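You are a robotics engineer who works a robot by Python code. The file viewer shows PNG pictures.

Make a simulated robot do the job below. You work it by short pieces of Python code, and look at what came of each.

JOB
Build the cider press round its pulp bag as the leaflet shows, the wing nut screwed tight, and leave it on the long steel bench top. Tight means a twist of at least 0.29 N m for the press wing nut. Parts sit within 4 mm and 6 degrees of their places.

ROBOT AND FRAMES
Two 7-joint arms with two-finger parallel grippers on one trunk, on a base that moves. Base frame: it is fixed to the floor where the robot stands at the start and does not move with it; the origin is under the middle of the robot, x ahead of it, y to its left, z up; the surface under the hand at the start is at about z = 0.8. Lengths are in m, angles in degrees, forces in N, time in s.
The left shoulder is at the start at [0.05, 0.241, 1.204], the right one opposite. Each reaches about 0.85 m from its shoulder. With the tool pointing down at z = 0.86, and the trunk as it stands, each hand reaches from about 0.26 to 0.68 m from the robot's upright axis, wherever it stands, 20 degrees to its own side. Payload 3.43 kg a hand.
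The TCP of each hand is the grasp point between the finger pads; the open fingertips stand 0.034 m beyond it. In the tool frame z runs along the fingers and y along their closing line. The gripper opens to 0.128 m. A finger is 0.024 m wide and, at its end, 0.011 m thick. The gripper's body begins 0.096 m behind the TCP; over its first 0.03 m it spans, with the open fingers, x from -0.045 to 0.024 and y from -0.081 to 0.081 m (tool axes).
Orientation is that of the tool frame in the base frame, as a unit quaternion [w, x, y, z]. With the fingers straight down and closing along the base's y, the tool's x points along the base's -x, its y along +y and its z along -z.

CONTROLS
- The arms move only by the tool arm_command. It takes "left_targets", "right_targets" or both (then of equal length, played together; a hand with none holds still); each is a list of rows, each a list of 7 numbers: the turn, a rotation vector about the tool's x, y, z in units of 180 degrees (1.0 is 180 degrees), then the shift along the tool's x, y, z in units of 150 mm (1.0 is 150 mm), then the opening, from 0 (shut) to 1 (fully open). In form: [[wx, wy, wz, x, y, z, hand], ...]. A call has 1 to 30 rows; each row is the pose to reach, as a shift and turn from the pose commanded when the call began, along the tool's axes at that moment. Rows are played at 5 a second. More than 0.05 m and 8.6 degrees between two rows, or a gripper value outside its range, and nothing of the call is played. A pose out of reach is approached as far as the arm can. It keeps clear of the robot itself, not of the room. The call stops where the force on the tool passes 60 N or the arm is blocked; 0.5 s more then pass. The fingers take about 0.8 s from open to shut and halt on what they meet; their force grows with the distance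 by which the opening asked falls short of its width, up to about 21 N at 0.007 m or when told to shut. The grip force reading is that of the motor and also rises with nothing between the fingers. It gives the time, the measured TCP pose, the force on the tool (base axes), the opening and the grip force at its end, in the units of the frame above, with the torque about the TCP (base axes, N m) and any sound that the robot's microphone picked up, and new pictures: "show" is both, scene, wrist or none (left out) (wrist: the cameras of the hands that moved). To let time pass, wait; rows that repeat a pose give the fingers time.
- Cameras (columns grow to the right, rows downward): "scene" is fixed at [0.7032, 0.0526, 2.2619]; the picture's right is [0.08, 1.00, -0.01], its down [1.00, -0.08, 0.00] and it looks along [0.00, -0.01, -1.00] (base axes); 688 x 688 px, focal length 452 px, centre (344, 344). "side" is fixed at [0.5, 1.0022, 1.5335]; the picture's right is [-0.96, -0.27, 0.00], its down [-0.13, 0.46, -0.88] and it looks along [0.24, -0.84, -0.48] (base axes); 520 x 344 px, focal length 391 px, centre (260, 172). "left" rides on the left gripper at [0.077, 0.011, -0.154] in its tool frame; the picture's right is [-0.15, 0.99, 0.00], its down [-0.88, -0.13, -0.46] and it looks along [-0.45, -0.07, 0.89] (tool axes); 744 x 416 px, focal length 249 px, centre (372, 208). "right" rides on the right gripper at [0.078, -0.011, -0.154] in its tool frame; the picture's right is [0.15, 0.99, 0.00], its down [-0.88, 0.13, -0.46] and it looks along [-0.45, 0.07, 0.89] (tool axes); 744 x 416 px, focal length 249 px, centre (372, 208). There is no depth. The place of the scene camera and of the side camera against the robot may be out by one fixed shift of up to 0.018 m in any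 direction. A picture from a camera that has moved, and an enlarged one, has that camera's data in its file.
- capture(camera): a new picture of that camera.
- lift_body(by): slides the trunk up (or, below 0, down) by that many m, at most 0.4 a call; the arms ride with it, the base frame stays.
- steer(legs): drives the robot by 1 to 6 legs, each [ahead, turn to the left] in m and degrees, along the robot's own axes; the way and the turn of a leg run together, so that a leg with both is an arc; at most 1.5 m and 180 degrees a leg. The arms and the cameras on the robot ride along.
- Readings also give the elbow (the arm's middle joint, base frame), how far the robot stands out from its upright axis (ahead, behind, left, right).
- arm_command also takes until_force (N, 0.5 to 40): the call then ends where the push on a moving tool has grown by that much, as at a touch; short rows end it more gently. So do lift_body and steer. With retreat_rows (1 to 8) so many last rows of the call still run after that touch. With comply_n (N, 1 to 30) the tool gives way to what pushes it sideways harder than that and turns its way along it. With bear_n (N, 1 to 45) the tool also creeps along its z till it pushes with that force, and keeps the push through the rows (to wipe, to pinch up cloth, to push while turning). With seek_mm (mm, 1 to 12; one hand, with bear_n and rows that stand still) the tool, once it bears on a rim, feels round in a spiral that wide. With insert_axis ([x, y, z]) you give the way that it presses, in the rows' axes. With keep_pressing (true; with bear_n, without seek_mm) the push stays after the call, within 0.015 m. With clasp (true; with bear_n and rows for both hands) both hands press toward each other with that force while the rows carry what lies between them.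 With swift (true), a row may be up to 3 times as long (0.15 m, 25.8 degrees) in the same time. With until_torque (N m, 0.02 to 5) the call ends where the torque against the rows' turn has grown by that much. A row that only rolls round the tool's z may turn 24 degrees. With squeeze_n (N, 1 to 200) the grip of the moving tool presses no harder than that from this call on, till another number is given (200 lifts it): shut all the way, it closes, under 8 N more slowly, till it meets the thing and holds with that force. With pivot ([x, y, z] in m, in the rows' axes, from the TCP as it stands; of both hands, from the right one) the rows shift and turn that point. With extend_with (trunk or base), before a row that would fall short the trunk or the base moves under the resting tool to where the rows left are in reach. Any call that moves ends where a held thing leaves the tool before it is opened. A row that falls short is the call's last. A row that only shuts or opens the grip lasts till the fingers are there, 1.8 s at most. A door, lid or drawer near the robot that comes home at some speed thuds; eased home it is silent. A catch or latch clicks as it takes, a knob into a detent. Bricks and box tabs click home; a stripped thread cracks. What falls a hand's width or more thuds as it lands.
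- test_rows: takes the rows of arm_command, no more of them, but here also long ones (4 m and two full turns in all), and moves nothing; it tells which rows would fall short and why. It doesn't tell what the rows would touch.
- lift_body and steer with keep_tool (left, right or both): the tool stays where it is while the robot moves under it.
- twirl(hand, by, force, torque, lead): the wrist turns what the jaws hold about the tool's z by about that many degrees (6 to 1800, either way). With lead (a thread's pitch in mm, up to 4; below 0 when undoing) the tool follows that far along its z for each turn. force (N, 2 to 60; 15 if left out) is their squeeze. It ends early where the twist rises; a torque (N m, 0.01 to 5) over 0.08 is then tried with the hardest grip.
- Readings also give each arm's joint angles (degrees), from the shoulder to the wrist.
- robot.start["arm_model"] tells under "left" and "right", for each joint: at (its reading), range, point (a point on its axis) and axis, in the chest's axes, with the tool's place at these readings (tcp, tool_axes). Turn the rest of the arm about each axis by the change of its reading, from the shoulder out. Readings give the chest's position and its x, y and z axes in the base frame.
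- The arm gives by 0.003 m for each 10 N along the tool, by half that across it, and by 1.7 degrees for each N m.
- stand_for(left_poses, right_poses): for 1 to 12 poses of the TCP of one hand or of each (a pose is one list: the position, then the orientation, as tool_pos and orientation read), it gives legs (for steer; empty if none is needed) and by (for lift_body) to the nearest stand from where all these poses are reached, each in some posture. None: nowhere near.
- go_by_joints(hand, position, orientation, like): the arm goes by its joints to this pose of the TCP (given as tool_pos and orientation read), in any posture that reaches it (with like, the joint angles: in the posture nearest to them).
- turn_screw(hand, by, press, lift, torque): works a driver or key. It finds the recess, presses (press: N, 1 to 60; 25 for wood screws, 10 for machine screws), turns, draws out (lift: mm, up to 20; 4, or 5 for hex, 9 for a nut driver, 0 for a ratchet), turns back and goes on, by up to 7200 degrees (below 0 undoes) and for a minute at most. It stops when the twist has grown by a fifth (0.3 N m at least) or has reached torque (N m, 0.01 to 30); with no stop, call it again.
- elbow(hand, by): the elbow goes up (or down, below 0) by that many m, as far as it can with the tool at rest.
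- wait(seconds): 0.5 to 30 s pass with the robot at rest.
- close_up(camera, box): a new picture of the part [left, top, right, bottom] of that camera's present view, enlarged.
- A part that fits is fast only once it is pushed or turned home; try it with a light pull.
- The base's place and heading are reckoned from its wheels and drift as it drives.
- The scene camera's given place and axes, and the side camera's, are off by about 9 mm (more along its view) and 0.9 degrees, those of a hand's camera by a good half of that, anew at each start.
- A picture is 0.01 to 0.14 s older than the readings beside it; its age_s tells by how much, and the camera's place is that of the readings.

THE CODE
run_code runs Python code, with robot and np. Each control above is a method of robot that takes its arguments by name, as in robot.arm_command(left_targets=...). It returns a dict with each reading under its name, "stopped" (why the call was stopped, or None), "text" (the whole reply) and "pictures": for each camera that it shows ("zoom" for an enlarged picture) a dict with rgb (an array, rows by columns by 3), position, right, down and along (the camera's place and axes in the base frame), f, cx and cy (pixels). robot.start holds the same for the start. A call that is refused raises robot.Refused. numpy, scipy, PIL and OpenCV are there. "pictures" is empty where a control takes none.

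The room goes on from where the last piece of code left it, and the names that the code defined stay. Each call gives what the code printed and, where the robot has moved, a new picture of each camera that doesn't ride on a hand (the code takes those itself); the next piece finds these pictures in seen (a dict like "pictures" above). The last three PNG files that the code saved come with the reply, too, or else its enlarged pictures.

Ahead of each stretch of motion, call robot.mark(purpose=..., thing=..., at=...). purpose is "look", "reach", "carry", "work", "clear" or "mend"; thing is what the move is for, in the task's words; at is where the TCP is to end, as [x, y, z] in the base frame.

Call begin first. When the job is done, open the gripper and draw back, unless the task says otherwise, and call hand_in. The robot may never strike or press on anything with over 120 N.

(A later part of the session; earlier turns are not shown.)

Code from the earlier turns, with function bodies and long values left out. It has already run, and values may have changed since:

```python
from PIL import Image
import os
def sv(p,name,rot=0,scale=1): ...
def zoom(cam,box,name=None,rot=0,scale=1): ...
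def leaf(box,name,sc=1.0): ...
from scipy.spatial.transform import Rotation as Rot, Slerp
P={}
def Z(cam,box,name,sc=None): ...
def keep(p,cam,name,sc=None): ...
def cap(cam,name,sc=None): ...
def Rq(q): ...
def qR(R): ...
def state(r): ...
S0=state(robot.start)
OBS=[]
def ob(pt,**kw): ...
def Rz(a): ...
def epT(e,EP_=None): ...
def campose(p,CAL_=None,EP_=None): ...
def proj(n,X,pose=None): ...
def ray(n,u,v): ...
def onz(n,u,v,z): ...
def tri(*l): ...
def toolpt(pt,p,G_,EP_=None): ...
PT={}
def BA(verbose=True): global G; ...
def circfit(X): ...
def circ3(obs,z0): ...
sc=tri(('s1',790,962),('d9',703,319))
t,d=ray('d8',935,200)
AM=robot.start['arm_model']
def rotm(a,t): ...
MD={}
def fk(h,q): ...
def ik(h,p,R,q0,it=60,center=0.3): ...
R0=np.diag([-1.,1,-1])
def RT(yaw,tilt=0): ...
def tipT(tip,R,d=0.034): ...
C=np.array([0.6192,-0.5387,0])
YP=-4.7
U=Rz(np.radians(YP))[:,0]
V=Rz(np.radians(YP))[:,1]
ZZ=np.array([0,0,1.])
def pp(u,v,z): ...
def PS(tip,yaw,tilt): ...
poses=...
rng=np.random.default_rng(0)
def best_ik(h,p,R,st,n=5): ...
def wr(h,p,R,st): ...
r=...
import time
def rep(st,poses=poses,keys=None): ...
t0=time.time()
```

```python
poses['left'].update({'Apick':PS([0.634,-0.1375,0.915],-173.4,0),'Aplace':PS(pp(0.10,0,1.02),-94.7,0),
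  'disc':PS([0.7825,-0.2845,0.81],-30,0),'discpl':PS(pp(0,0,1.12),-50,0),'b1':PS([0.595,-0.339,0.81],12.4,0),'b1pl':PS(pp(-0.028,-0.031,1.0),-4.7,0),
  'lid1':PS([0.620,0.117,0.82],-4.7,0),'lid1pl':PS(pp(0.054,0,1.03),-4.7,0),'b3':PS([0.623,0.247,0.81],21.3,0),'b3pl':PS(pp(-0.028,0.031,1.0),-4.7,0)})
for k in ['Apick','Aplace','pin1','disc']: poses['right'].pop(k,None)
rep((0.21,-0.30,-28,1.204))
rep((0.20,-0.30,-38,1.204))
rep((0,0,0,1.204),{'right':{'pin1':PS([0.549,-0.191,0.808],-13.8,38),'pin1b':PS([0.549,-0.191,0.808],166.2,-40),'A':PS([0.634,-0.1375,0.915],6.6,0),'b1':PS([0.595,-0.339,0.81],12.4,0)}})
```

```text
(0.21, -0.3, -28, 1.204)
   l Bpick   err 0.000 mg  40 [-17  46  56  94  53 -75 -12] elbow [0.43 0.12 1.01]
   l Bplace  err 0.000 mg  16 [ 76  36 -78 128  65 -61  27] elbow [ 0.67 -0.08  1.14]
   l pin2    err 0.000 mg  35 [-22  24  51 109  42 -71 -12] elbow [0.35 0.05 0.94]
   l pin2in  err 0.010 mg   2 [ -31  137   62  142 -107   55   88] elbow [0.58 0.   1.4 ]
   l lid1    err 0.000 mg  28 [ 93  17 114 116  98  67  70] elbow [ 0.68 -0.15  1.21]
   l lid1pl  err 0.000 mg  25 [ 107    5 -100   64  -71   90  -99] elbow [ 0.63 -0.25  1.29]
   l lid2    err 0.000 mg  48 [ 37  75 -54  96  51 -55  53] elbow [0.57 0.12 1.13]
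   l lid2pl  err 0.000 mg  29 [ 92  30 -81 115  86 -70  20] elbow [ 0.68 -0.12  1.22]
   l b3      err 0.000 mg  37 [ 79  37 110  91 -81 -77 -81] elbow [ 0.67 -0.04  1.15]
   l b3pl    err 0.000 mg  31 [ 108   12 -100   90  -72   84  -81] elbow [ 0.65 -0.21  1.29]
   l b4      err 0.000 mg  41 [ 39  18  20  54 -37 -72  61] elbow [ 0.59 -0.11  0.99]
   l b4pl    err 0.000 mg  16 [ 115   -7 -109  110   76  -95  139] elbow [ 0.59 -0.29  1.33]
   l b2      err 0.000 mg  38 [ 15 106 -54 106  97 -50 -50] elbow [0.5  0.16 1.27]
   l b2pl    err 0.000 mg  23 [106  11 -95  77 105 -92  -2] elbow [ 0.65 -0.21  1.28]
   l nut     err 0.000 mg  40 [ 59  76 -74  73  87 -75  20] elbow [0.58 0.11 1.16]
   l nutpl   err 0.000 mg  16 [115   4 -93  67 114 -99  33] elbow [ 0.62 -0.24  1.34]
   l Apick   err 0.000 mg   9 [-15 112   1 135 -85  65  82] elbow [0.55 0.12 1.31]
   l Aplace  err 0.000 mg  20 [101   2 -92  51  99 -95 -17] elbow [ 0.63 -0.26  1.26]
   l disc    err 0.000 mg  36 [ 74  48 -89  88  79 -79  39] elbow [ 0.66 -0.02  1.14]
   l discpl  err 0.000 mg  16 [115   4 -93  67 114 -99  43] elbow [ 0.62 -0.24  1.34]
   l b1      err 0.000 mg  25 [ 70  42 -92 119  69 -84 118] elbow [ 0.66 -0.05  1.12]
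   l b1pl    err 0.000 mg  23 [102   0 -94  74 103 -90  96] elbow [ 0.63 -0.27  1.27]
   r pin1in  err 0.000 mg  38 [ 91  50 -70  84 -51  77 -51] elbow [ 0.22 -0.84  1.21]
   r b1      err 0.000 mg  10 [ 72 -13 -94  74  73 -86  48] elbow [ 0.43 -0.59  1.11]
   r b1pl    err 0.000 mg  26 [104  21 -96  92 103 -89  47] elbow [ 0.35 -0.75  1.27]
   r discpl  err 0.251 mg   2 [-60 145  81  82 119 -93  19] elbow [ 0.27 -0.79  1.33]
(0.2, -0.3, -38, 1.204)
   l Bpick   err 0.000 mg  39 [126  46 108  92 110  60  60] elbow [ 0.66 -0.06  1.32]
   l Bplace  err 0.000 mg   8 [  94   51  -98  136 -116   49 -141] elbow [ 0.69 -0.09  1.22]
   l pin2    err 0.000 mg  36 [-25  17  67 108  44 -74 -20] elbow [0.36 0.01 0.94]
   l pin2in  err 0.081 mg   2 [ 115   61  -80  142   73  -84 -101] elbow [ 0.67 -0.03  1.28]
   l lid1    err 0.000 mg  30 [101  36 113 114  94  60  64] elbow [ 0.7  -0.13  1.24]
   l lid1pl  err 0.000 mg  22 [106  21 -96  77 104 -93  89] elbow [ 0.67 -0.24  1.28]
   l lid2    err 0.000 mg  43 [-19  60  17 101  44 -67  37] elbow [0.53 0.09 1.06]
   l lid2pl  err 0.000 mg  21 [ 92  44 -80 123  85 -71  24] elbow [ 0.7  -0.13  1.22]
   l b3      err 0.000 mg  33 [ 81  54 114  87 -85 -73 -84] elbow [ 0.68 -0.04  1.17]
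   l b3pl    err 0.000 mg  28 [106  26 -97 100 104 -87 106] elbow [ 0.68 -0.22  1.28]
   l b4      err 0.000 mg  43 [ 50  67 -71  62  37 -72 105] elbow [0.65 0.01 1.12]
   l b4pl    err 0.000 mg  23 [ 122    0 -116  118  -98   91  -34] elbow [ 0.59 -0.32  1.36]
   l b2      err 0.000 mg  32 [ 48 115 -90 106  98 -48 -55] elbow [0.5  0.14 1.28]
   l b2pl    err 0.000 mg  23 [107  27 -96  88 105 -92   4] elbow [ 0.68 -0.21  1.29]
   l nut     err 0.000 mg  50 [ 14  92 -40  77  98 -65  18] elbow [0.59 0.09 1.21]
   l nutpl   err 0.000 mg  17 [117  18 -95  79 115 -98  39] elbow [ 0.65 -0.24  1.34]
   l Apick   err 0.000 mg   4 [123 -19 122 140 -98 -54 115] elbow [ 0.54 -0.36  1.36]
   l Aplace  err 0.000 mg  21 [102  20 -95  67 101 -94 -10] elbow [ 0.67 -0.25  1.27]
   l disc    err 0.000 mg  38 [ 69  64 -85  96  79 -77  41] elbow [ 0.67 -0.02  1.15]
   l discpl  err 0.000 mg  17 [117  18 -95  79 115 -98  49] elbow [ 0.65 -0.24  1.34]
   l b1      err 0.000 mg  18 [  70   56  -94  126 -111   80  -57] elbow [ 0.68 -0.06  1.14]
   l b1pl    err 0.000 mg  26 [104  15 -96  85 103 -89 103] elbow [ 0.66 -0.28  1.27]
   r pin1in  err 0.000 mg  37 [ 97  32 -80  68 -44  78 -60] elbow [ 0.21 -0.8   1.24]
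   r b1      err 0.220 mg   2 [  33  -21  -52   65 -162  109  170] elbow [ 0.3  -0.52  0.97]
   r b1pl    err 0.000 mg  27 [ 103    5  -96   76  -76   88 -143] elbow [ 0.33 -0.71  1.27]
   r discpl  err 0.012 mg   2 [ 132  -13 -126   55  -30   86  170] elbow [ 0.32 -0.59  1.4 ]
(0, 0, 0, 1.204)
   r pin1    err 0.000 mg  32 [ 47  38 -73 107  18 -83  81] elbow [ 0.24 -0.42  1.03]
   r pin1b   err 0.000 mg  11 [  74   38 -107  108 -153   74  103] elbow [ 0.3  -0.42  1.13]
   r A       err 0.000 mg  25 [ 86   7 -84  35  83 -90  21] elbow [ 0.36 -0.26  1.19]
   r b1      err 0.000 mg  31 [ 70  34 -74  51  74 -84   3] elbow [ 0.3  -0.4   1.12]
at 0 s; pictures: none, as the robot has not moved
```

```python
from scipy.interpolate import PchipInterpolator
LAST=dict(robot.start); CUR_EP=0
def RT(yaw,tilt=0,roll=0): return Rz(np.radians(yaw))@rotm([0,1,0],-np.radians(tilt))@rotm([1,0,0],np.radians(roll))@R0
def ang(R,ref=0):
    y,p,r=Rot.from_matrix(R@R0).as_euler('ZYX',degrees=True); y=ref+(y-ref+180)%360-180; return np.array([y,-p,r])
def meas(h):
    t,R,w=state(LAST)[h]; Re,te=epT(CUR_EP); return Re@t+te,Re@R
CMD={h:state(LAST)[h][:2] for h in('left','right')}; OPEN={'left':1.0,'right':1.0}; YAW={'left':0.,'right':0.}
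def cmdw(h):
    t,R=CMD[h]; Re,te=epT(CUR_EP); return Re@t+te,Re@R
def W(p,yaw,tilt=0,roll=0,w=None,tip=False):
    p=np.array(p,float)
    if tip: p=tipT(p,RT(yaw,tilt,roll))
    return np.r_[p,yaw,tilt,roll,np.nan if w is None else w/0.128]
def here(h):
    t,R=cmdw(h); return np.r_[t,ang(R,YAW[h]),OPEN[h]]
def path(h,wps,v=0.04,om=8.0,n=None,ease=(0.35,0.25),start=None):
    X=[here(h) if start is None else start]
    for w in wps:
        w=np.array(w,float)
        if np.isnan(w[6]): w[6]=X[-1][6]
        X.append(w)
    X=np.array(X)
    def cost(A,B): return max(np.linalg.norm(B[:3]-A[:3])/v,np.degrees(Rot.from_matrix(RT(*A[3:6]).T@RT(*B[3:6])).magnitude())/om)
    s=np.r_[0,np.cumsum([max(np.linalg.norm(X[i+1,:3]-X[i,:3])/v,np.linalg.norm(X[i+1,3:6]-X[i,3:6])/om,1e-3) for i in range(len(X)-1)])]
    f=PchipInterpolator(s,X); ss=np.linspace(0,s[-1],300); D=f(ss)
    c=np.r_[0,np.cumsum([max(cost(D[i],D[i+1]),1e-7) for i in range(299)])]
    def prof(N):
        k=np.arange(N); w=np.minimum(1,np.minimum(ease[0]+0.35*k,ease[1]+0.3*(N-1-k))); return w
    N=1
    while prof(N).sum()<c[-1]: N+=1
    if n: N=max(n,N)
    w=prof(N); cc=np.cumsum(w)/w.sum()*c[-1]
    return f(np.interp(cc,c,ss))
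def torows(h,D,base=None):
    t0,R0_=base or cmdw(h); rows=[]
    for d in D:
        R=RT(*d[3:6]); rows.append([float(x) for x in np.r_[Rot.from_matrix(R0_.T@R).as_rotvec()/np.pi,R0_.T@(d[:3]-t0)/0.15,np.clip(d[6],0,1)]])
    return rows
def show(r,hs=('left','right')):
    print('t',r['t'],'stopped',r['stopped'])
    for h in hs:
        t,R=meas(h); print(' ',h,'tcp',t,'ang',np.round(ang(R,YAW[h]),1),'F',r[h+'_wrist_force'],'T',r[h+'_torque'],'w',r[h+'_gripper_width'],'gf',r[h+'_finger_force'],'q',r[h+'_joint angles'])
    ex=[l for l in r['text'].split('\n') if not l.startswith(('t:','left_','right_','trunk','robot x','stands','chest'))]
    if ex: print('  ',ex)
def upd(r,reset=()):
    global LAST
    LAST=r
    for h in reset:
        CMD[h]=state(r)[h][:2]; YAW[h]=ang(meas(h)[1],YAW[h])[0]
def go(left=None,right=None,**kw):
    Ds={h:np.array(D) for h,D in(('left',left),('right',right)) if D is not None}
    N=max(len(D) for D in Ds.values())
    Ds={h:np.r_[D,np.repeat(D[-1:],N-len(D),0)] for h,D in Ds.items()}
    nc=int(np.ceil(N/30)); cuts=np.linspace(0,N,nc+1).round().astype(int)
    for a,b in zip(cuts[:-1],cuts[1:]):
        r=robot.arm_command(**{h+'_targets':torows(h,D[a:b]) for h,D in Ds.items()},**kw); upd(r); bad=bool(r['stopped'])
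        for h,D in Ds.items():
            d=D[b-1]; Re,te=epT(CUR_EP); CMD[h]=(Re.T@(d[:3]-te),Re.T@RT(*d[3:6])); OPEN[h]=float(np.clip(d[6],0,1)); YAW[h]=d[3]
            err=np.linalg.norm(meas(h)[0]-d[:3])
            if r['stopped'] or 'bear_n' in kw or err>0.008:
                upd(r,[h]); bad=True
                if err>0.008: print('  off by',round(err,4))
        if bad: break
    show(r,list(Ds)); return r
def test(left=None,right=None):
    a={}
    for h,D in(('left',left),('right',right)):
        if D is not None:
            D=np.array(D); 
            if len(D)>30: D=D[np.linspace(0,len(D)-1,30).round().astype(int)]
            a[h+'_targets']=torows(h,D)
    print(robot.test_rows(**a)['text'])
def grip(h,w,**kw):
    d=here(h); d[6]=w/0.128; return go(**{h:[d]},**kw)
_keep=keep
def keep(p,cam,name,sc=None):
    p=_keep(p,cam,name,sc); p['S']=state(LAST); p['ep']=CUR_EP; return p
def mark(purpose,thing,at): robot.mark(purpose=purpose,thing=thing,at=[float(x) for x in at[:3]])
Z('scene',[0,300,115,415],'s9'); Z('scene',[245,297,300,357],'s10')
```

```text
at 0 s; pictures: s9.png, s10.png
```

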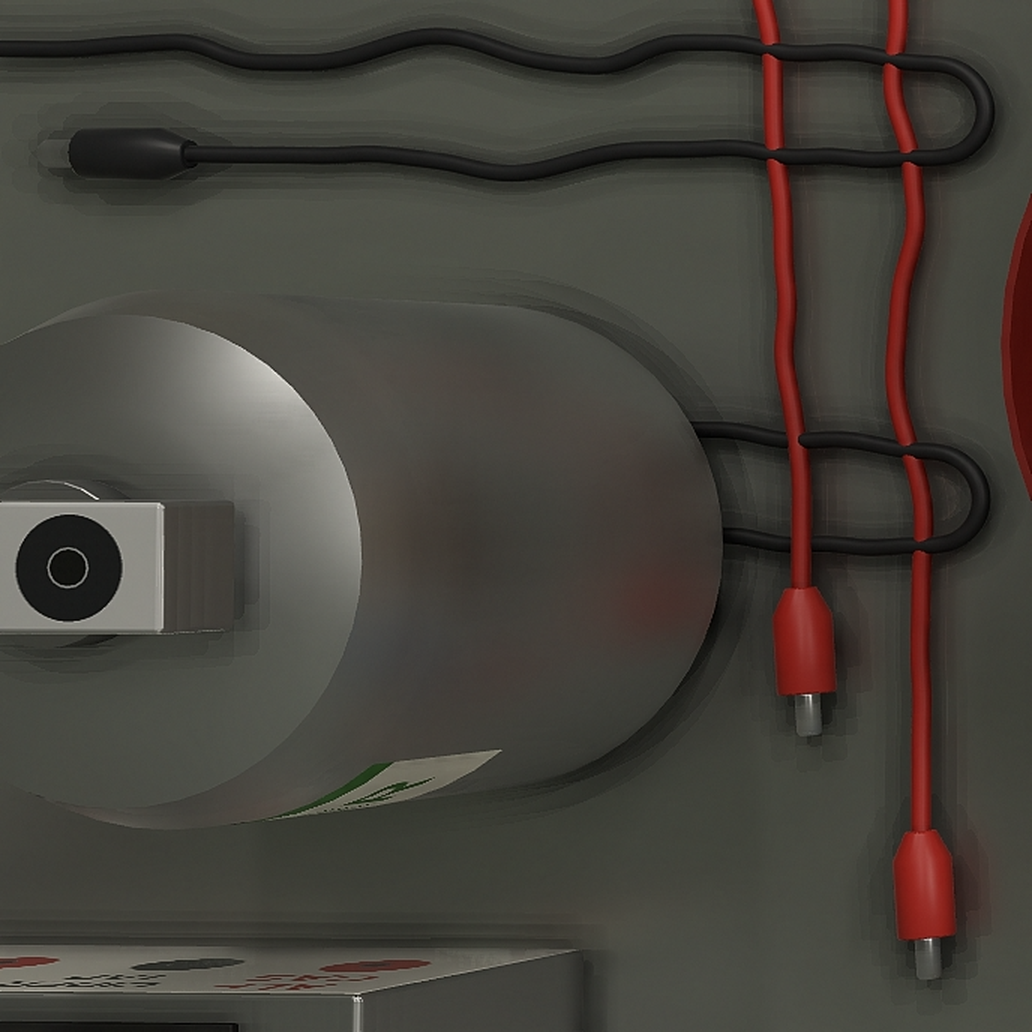

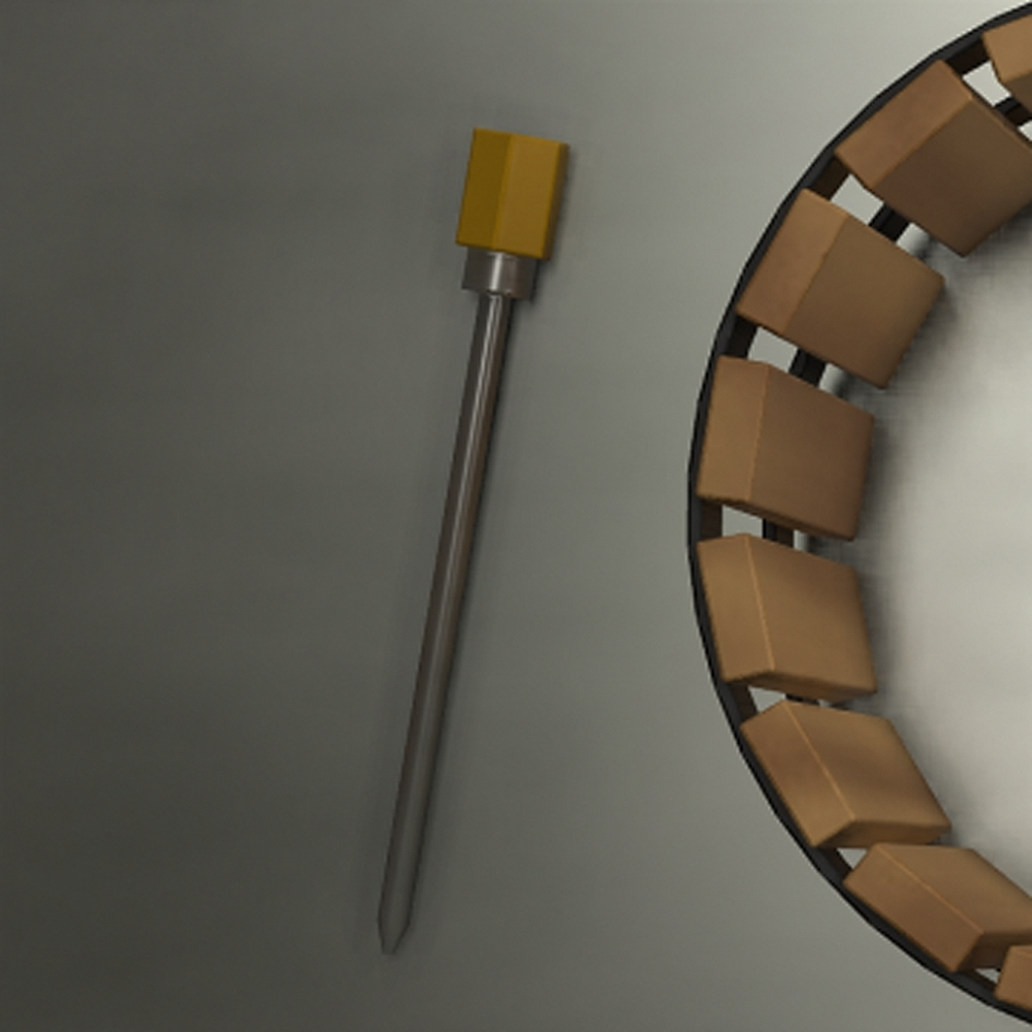

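```python
h0=onz('s10',521,136,0.8097); h1=onz('s10',503,251,0.8086); tp=onz('s10',388,953,0.8022); print(h0,h1,tp)
d1=(tp-h0); print(np.linalg.norm(d1)); y1=np.degrees(np.arctan2(d1[1],d1[0])); hc=(h0+h1)/2; e1=Rz(np.radians(y1))[:,0]; print(y1,hc)
g1=hc+0.007*e1; g1[2]=0.8108
pre=g1+[0,0,0.045]-0.02*e1
D=path('right',[W(g1+[0,0,0.16]-0.05*e1,y1,38,w=0.05,tip=True),W(pre,y1,45,w=0.04,tip=True)])
print(len(D)); test(right=D)
```

```text
[ 0.5372 -0.189   0.8097] [ 0.5582 -0.1942  0.8086] [ 0.6869 -0.2266  0.8022]
0.15452864545224151
-14.073383422670352 [ 0.5477 -0.1916  0.8091]
11
right hand would fall short: row 8, 9, 10, 11 (row 8: joint 1, 2 at its end (1 is at the shoulder); short by 0.025 m and 2.0 degrees; another posture of the arm reaches the last pose; with extend_with the robot looks for a place from which the rows are in reach)
at 0 s; pictures: scene, side
```

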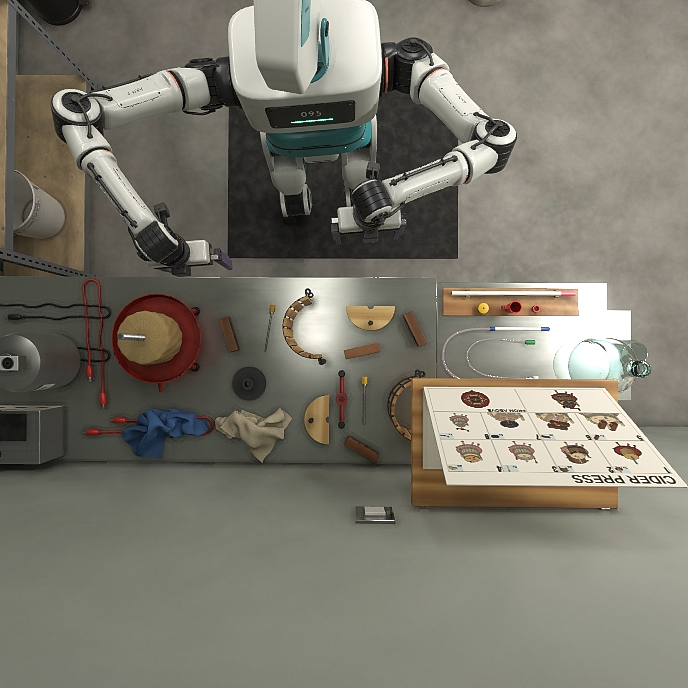

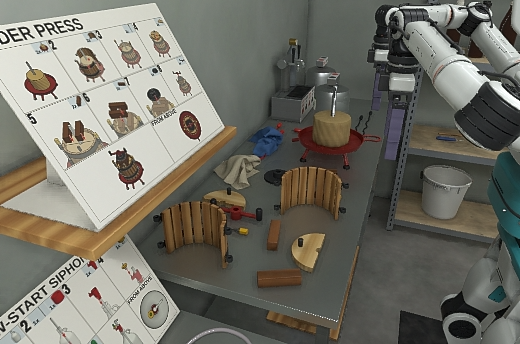

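```python
def chest():
    Re,te=epT(CUR_EP); return Re@np.array(LAST['chest position'])+te, Re@np.array(LAST['chest axes']).T
def jq(h): return np.radians(LAST[h+'_joint angles'])
def ikw(h,d,q0,**k):
    c,Rc=chest(); return ik(h,Rc.T@(d[:3]-c),Rc.T@RT(*d[3:6]),q0,**k)
def fkw(h,q):
    c,Rc=chest(); t,R,pts,_=fk(h,q); return Rc@t+c,Rc@R,pts@Rc.T+c
def sweep(h,q1,n=9):
    q0=jq(h)
    for a in np.linspace(0,1,n):
        t,R,pts=fkw(h,q0+a*(q1-q0)); print(round(a,2),'tip',np.round(t+0.034*R[:,2],3),'z',np.round(R[:,2],2),'wrist',np.round(pts[5],2),'elbow',np.round(pts[3],2))
tg=W(g1+[0,0,0.17]-0.05*e1,y1,40,tip=True)
q,e,_=ikw('right',tg,np.radians([60,45,-80,107,30,-75,70])); print(np.round(np.degrees(q)),e); sweep('right',q)
```

```text
[ 94.  42. -98. 128.  50. -91. 101.] 2.4851089063261722e-09
0.0 tip [ 0.464 -0.309  1.119] z [ 0. -0. -1.] wrist [ 0.46 -0.31  1.39] elbow [ 0.2  -0.46  1.37]
0.12 tip [ 0.433 -0.434  1.113] z [ 0.06 -0.1  -0.99] wrist [ 0.42 -0.41  1.38] elbow [ 0.13 -0.5   1.36]
0.25 tip [ 0.392 -0.506  1.071] z [ 0.06 -0.11 -0.99] wrist [ 0.38 -0.48  1.34] elbow [ 0.08 -0.53  1.32]
0.38 tip [ 0.371 -0.517  1.007] z [ 0.05 -0.08 -1.  ] wrist [ 0.36 -0.5   1.28] elbow [ 0.06 -0.55  1.25]
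0.5 tip [ 0.382 -0.475  0.948] z [ 0.07 -0.04 -1.  ] wrist [ 0.36 -0.47  1.22] elbow [ 0.08 -0.55  1.19]
0.62 tip [ 0.416 -0.401  0.915] z [ 0.12 -0.03 -0.99] wrist [ 0.38 -0.39  1.18] elbow [ 0.12 -0.54  1.15]
0.75 tip [ 0.455 -0.316  0.916] z [ 0.23 -0.06 -0.97] wrist [ 0.39 -0.3   1.18] elbow [ 0.18 -0.51  1.14]
0.88 tip [ 0.486 -0.238  0.941] z [ 0.41 -0.11 -0.9 ] wrist [ 0.37 -0.21  1.19] elbow [ 0.25 -0.48  1.17]
1.0 tip [ 0.506 -0.181  0.981] z [ 0.62 -0.16 -0.77] wrist [ 0.34 -0.14  1.19] elbow [ 0.29 -0.43  1.22]
at 0 s; pictures: none, as the robot has not moved
```

```python
mark('reach','basket pin',tipT(g1,RT(y1,45)))
r=robot.go_by_joints(hand='right',position=[float(x) for x in tg[:3]],orientation=[float(x) for x in qR(RT(*tg[3:6]))],like=[float(x) for x in np.degrees(q)])
upd(r,['right']); show(r,['right'])
D=path('right',[W(g1+[0,0,0.03]-0.012*e1,y1,45,w=0.04,tip=True)])
r=go(right=D)
cap('right','R5'); Z('right',[290,130,450,260],'R6')
```

```text
t 4.9 stopped None
  right tcp [ 0.485  -0.1752  1.0074] ang [-13.8  40.1  -0.1] F [0.8, -0.4, -0.2] T [0.02, 0.0, -0.01] w 0.128 gf 0.0 q [90.5, 42.4, -94.1, 127.5, 48.4, -93.4, 98.9]
t 6.4 stopped None
  right tcp [ 0.5202 -0.1846  0.8639] ang [-14.1  44.9  -0.1] F [0.3, 0.6, 0.1] T [0.02, -0.01, 0.01] w 0.0394 gf 0.1 q [75.6, 38.6, -107.1, 114.2, 22.6, -80.7, 106.6]
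   ["right joints allow a turn about the tool's z of: [140.0, -310.0]"]
at 6 s; pictures: scene, side, R5.png, R6.png
```

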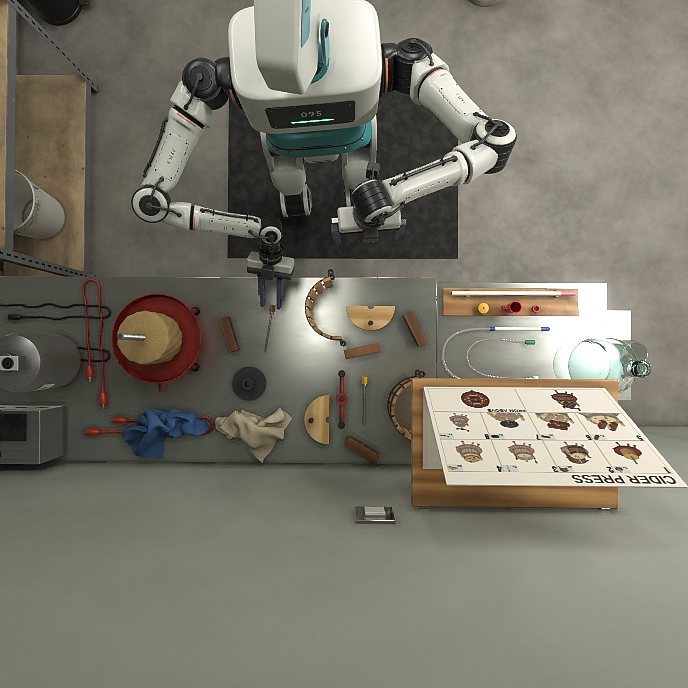

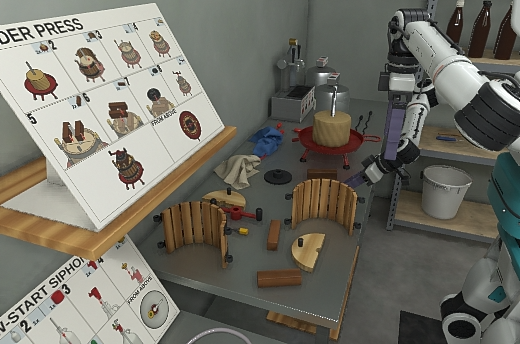

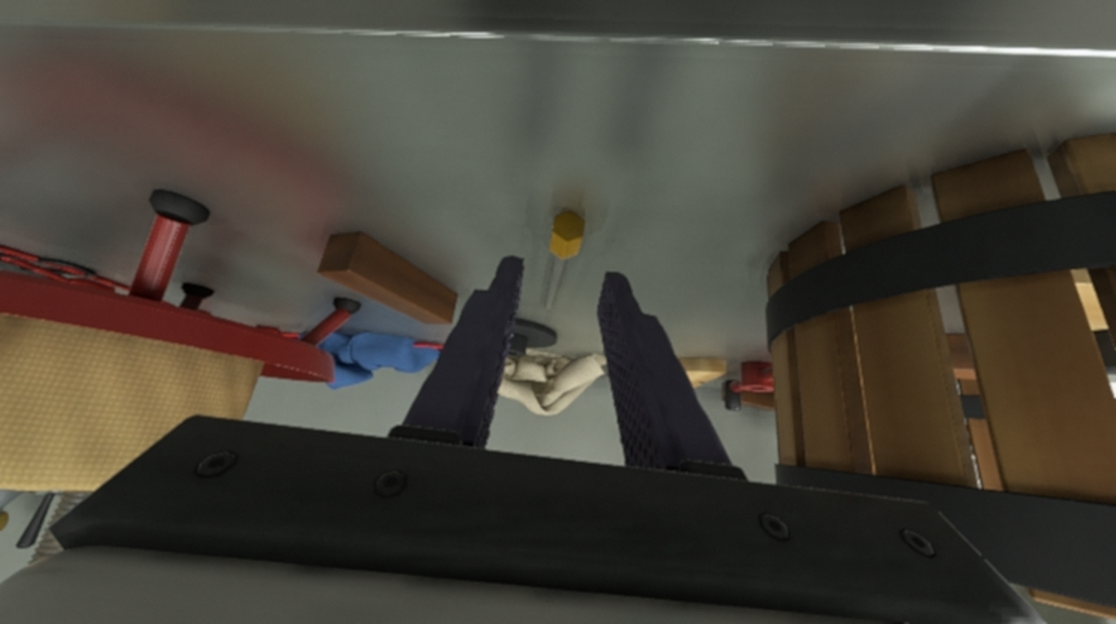

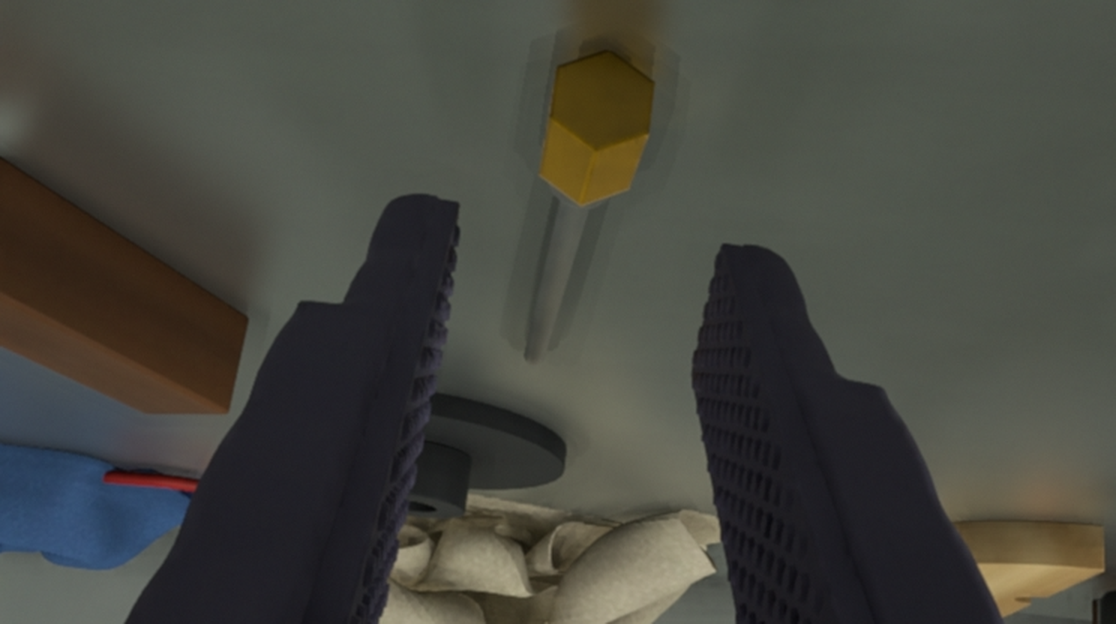

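```python
Z('scene',[285,255,400,370],'s11'); Z('side',[270,165,380,280],'d11'); Z('scene',[225,215,325,315],'s12')
print(r['text'])
```

```text
t: 6.4
left_tool_pos: [0.4262, 0.1077, 1.1841]
left_orientation: [0.0, -0.001, 1.0, -0.001]
left_wrist_force: [0.0, 0.5, -0.9]
left_torque: [0.01, 0.0, 0.01]
left_gripper_width: 0.1282
left_finger_force: 0.1
left_joint angles: [115.4, 27.6, -83.9, 91.4, 113.9, -106.4, 68.6]
left_elbow: [0.3055, 0.3689, 1.3239]
right_tool_pos: [0.5202, -0.1846, 0.8639]
right_orientation: [0.379, 0.114, 0.917, -0.048]
right_wrist_force: [0.3, 0.6, 0.1]
right_torque: [0.02, -0.01, 0.01]
right_gripper_width: 0.0394
right_finger_force: 0.1
right_joint angles: [75.6, 38.6, -107.1, 114.2, 22.6, -80.7, 106.6]
right_elbow: [0.2953, -0.4201, 1.1309]
right joints allow a turn about the tool's z of: [140.0, -310.0]
trunk travel left (down, up): [-0.375, 0.026]
robot x, y, heading: [-0.0017, -0.0023, 0.1]
stands out: [0.558, 0.28, 0.43, 0.485]
chest position: [0.0002, -0.0, 1.2018]
chest axes: [[1.0, 0.0, 0.0], [0.0, 1.0, 0.0], [0.0, 0.0, 1.0]]
at 6 s; pictures: s11.png, d11.png, s12.png
```

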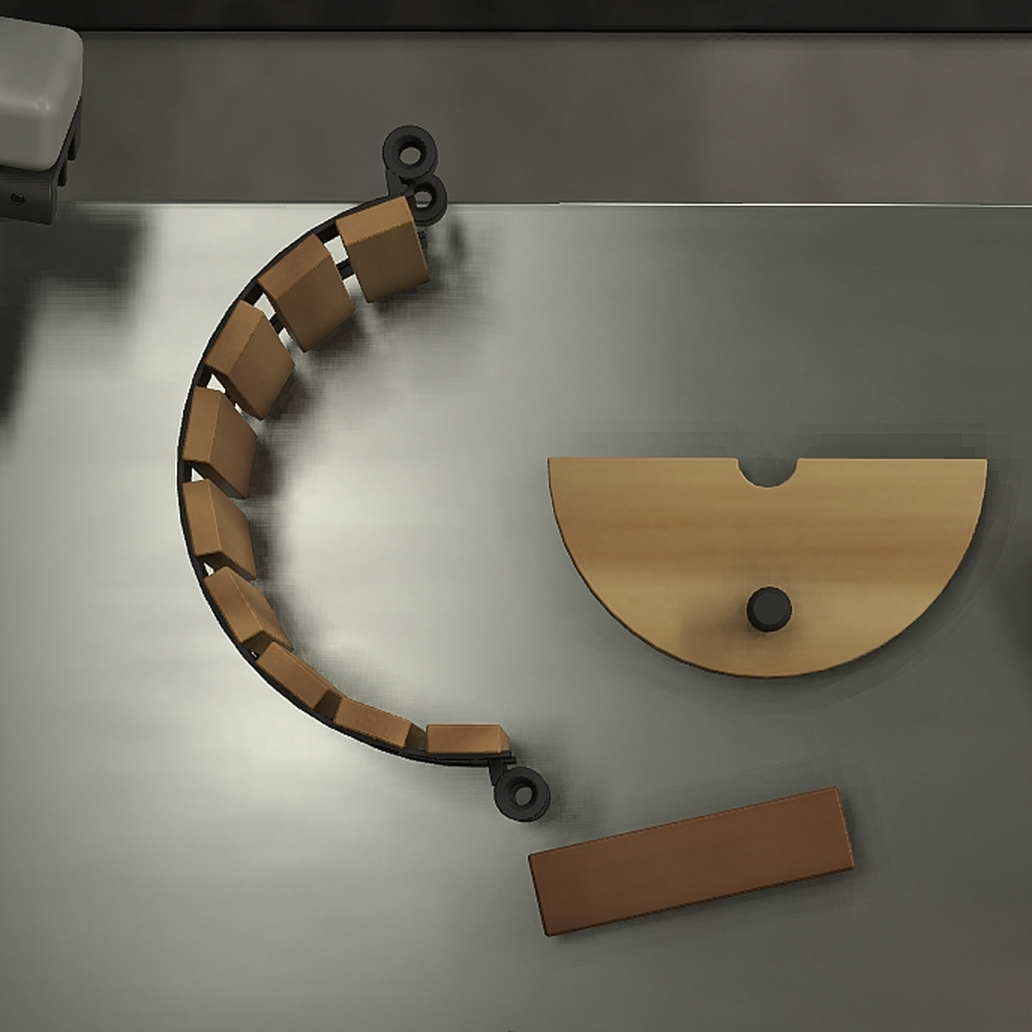

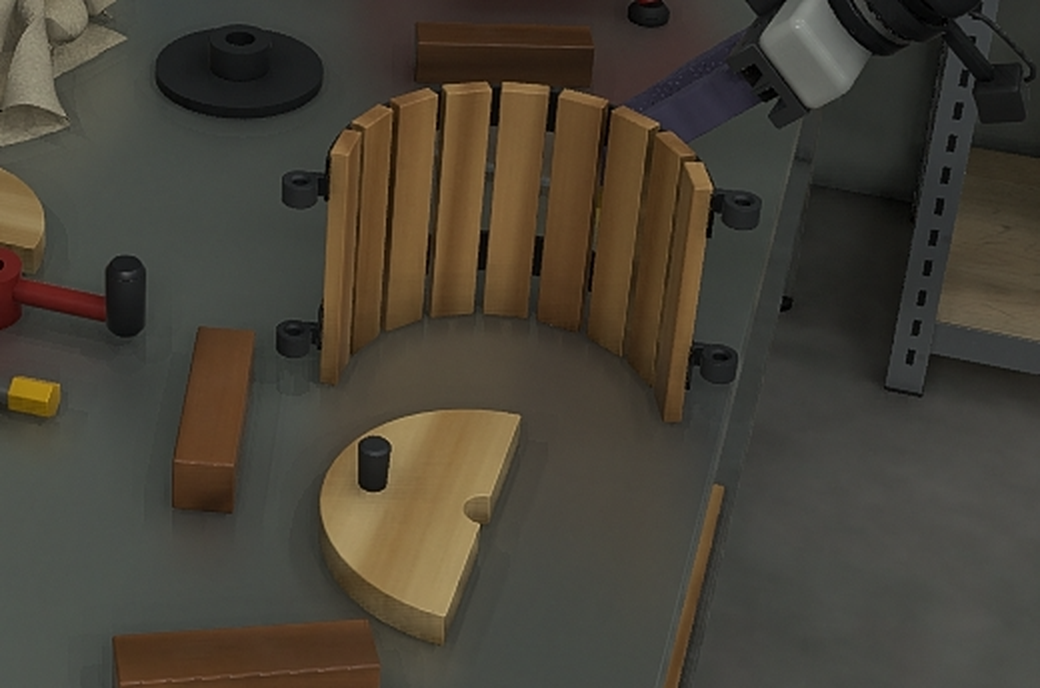

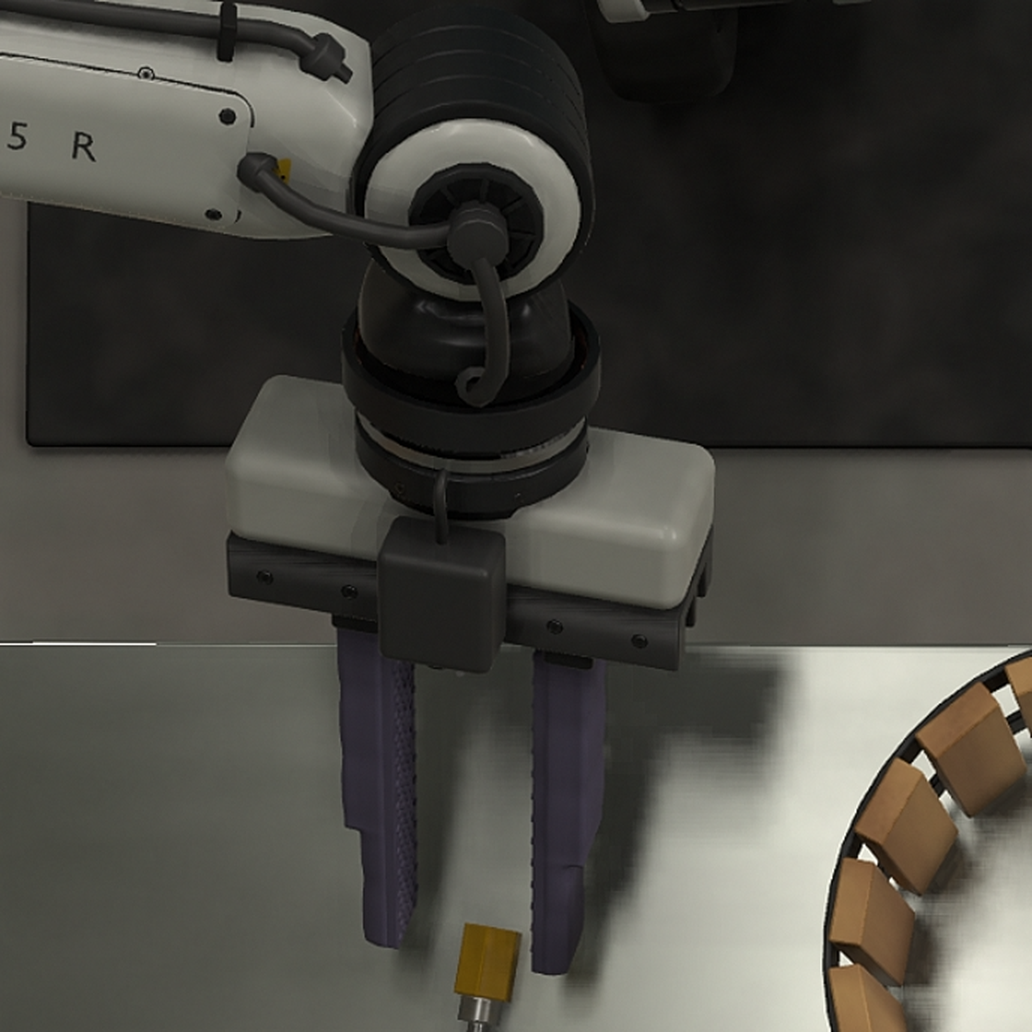

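```python
a=robot.start['pictures']['scene']['rgb'].astype(int); b=seen['scene']['rgb'].astype(int)
df=np.abs(a-b).sum(2); Image.fromarray(np.clip(df*2,0,255).astype('uint8')[240:500,:]).resize((1376,520)).save('df.png')
ob('p1h',s10=(521,136),R6=(602,100),R3=(806,255),L3=(998,70),s12=(493,929)); ob('p1t',s10=(388,953),R6=(533,360))
ob('b1c',R6=(229,413)); ob('b1d',R6=(146,413)); ob('disc',R6=(420,507))
ob(('right','pad',1,-1),R6=(459,203)); ob(('right','pad',1,1),R6=(722,244))
for h,n,sx,l in [('right','s12',-1,[(265,577),(350,591),(556,627),(640,641)])]:
    for (k,sy),uv in zip([('so',-1),('si',-1),('si',1),('so',1)],l): OBS.append((n,(h,k,sx,sy),uv[0],uv[1]))
s=BA(); print(PT['p1h'],PT['p1t'],PT['b2b0'],PT['spin'],PT['b1a'])
An=onz('s11',410,154,PT['An1'][2]); Af=onz('s11',523,795,PT['Af1'][2]); print(An,Af,np.linalg.norm((Af-An)[:2]),np.degrees(np.arctan2(*(Af-An)[1::-1])))
print(tri(('s11',410,154),('d11',741,201)),tri(('s11',523,795),('d11',301,180)))
```

```text
cost 59.15389602960052 n 151 rms 1.1660997110878566
  big ('d4', 'lid2n', 725, 183) [-6.5  0.2]
  big ('R3', ('right', 'pad', -1, -1), 141, 347) [-1.3 -3.8]
  big ('R6', 'disc', 420, 507) [-7.4 -1. ]
  big ('R6', ('right', 'pad', 1, 1), 722, 244) [-3.1 -2.8]
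scene [-5.9 -9.   4.5] [ 0.55 -0.34 -0.46]
side [ 9.9 -0.2 -1.1] [ 0.35 -0.03  0.01]
left [ -5.1   3.  -12.5] [-0.73 -0.03 -0.29]
right [-1.5 -1.5 12. ] [ 0.22  0.08 -0.9 ]
G [  11.5   32.8    0.7   23.7   53.2   29.2 -106.1    8.    33.5]
{0: array([0., 0., 0.])}
[ 0.5379 -0.1894  0.8091] [ 0.6879 -0.2268  0.8025] [0.6847 0.1372 0.8015] [ 0.6198 -0.5411  1.0991] [ 0.5712 -0.36    0.8295]
[0.4689 0.0078 0.9354] [0.68   0.0284 0.9252] 0.21218947594665308 5.588509909382098
[0.4691 0.0078 0.9362] [0.6796 0.0283 0.9247]
at 6 s; pictures: df.png
```

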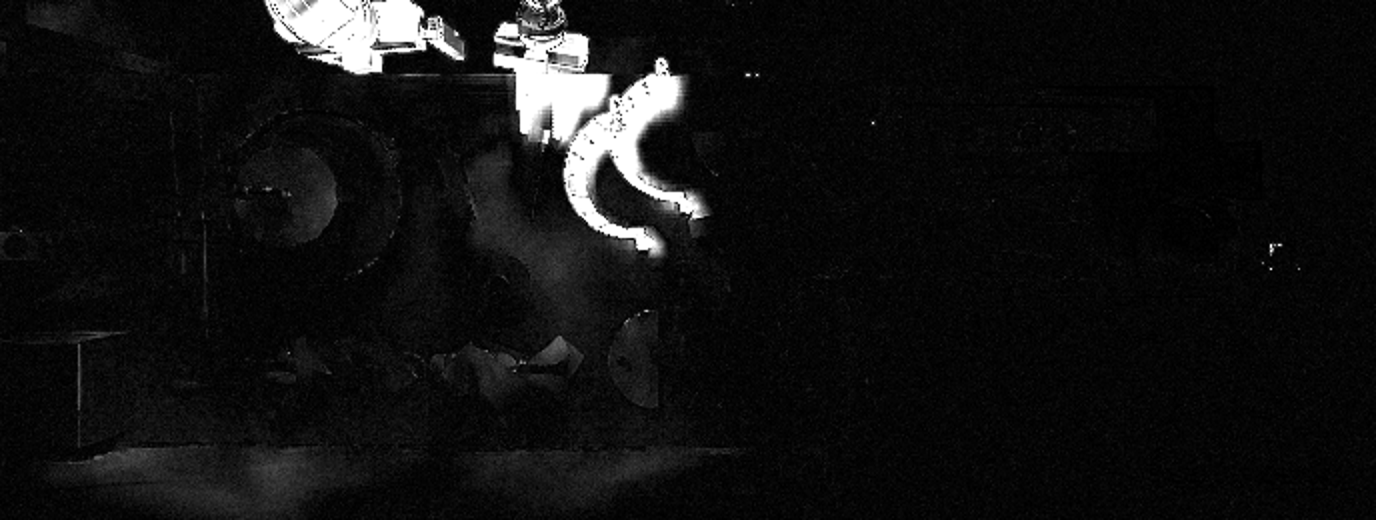

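```python
hc=PT['p1h']+0.011*e1; g1=hc+0.007*e1; g1[2]=0.8116
D=path('right',[W(g1,y1,45,w=0.036,tip=True)],v=0.018)
r=go(right=D)
r=grip('right',0)
Z('right',[290,130,450,260],'R7')
```

```text
t 7.7 stopped None
  right tcp [ 0.5324 -0.1884  0.8348] ang [-14.1  44.9  -0.1] F [-0.1, 0.5, -0.1] T [-0.01, 0.0, 0.01] w 0.0366 gf 0.0 q [73.1, 37.0, -108.5, 108.2, 20.1, -76.3, 107.4]
   ["right joints allow a turn about the tool's z of: [140.0, -310.0]"]
t 8.4 stopped None
  right tcp [ 0.5325 -0.1882  0.8348] ang [-14.1  44.9  -0.1] F [-0.1, 0.4, 0.7] T [0.02, -0.01, -0.03] w 0.0176 gf 20.4 q [73.0, 37.0, -108.5, 108.2, 20.0, -76.3, 107.3]
   ["right joints allow a turn about the tool's z of: [140.0, -310.0]"]
at 8 s; pictures: scene, side, R7.png
```

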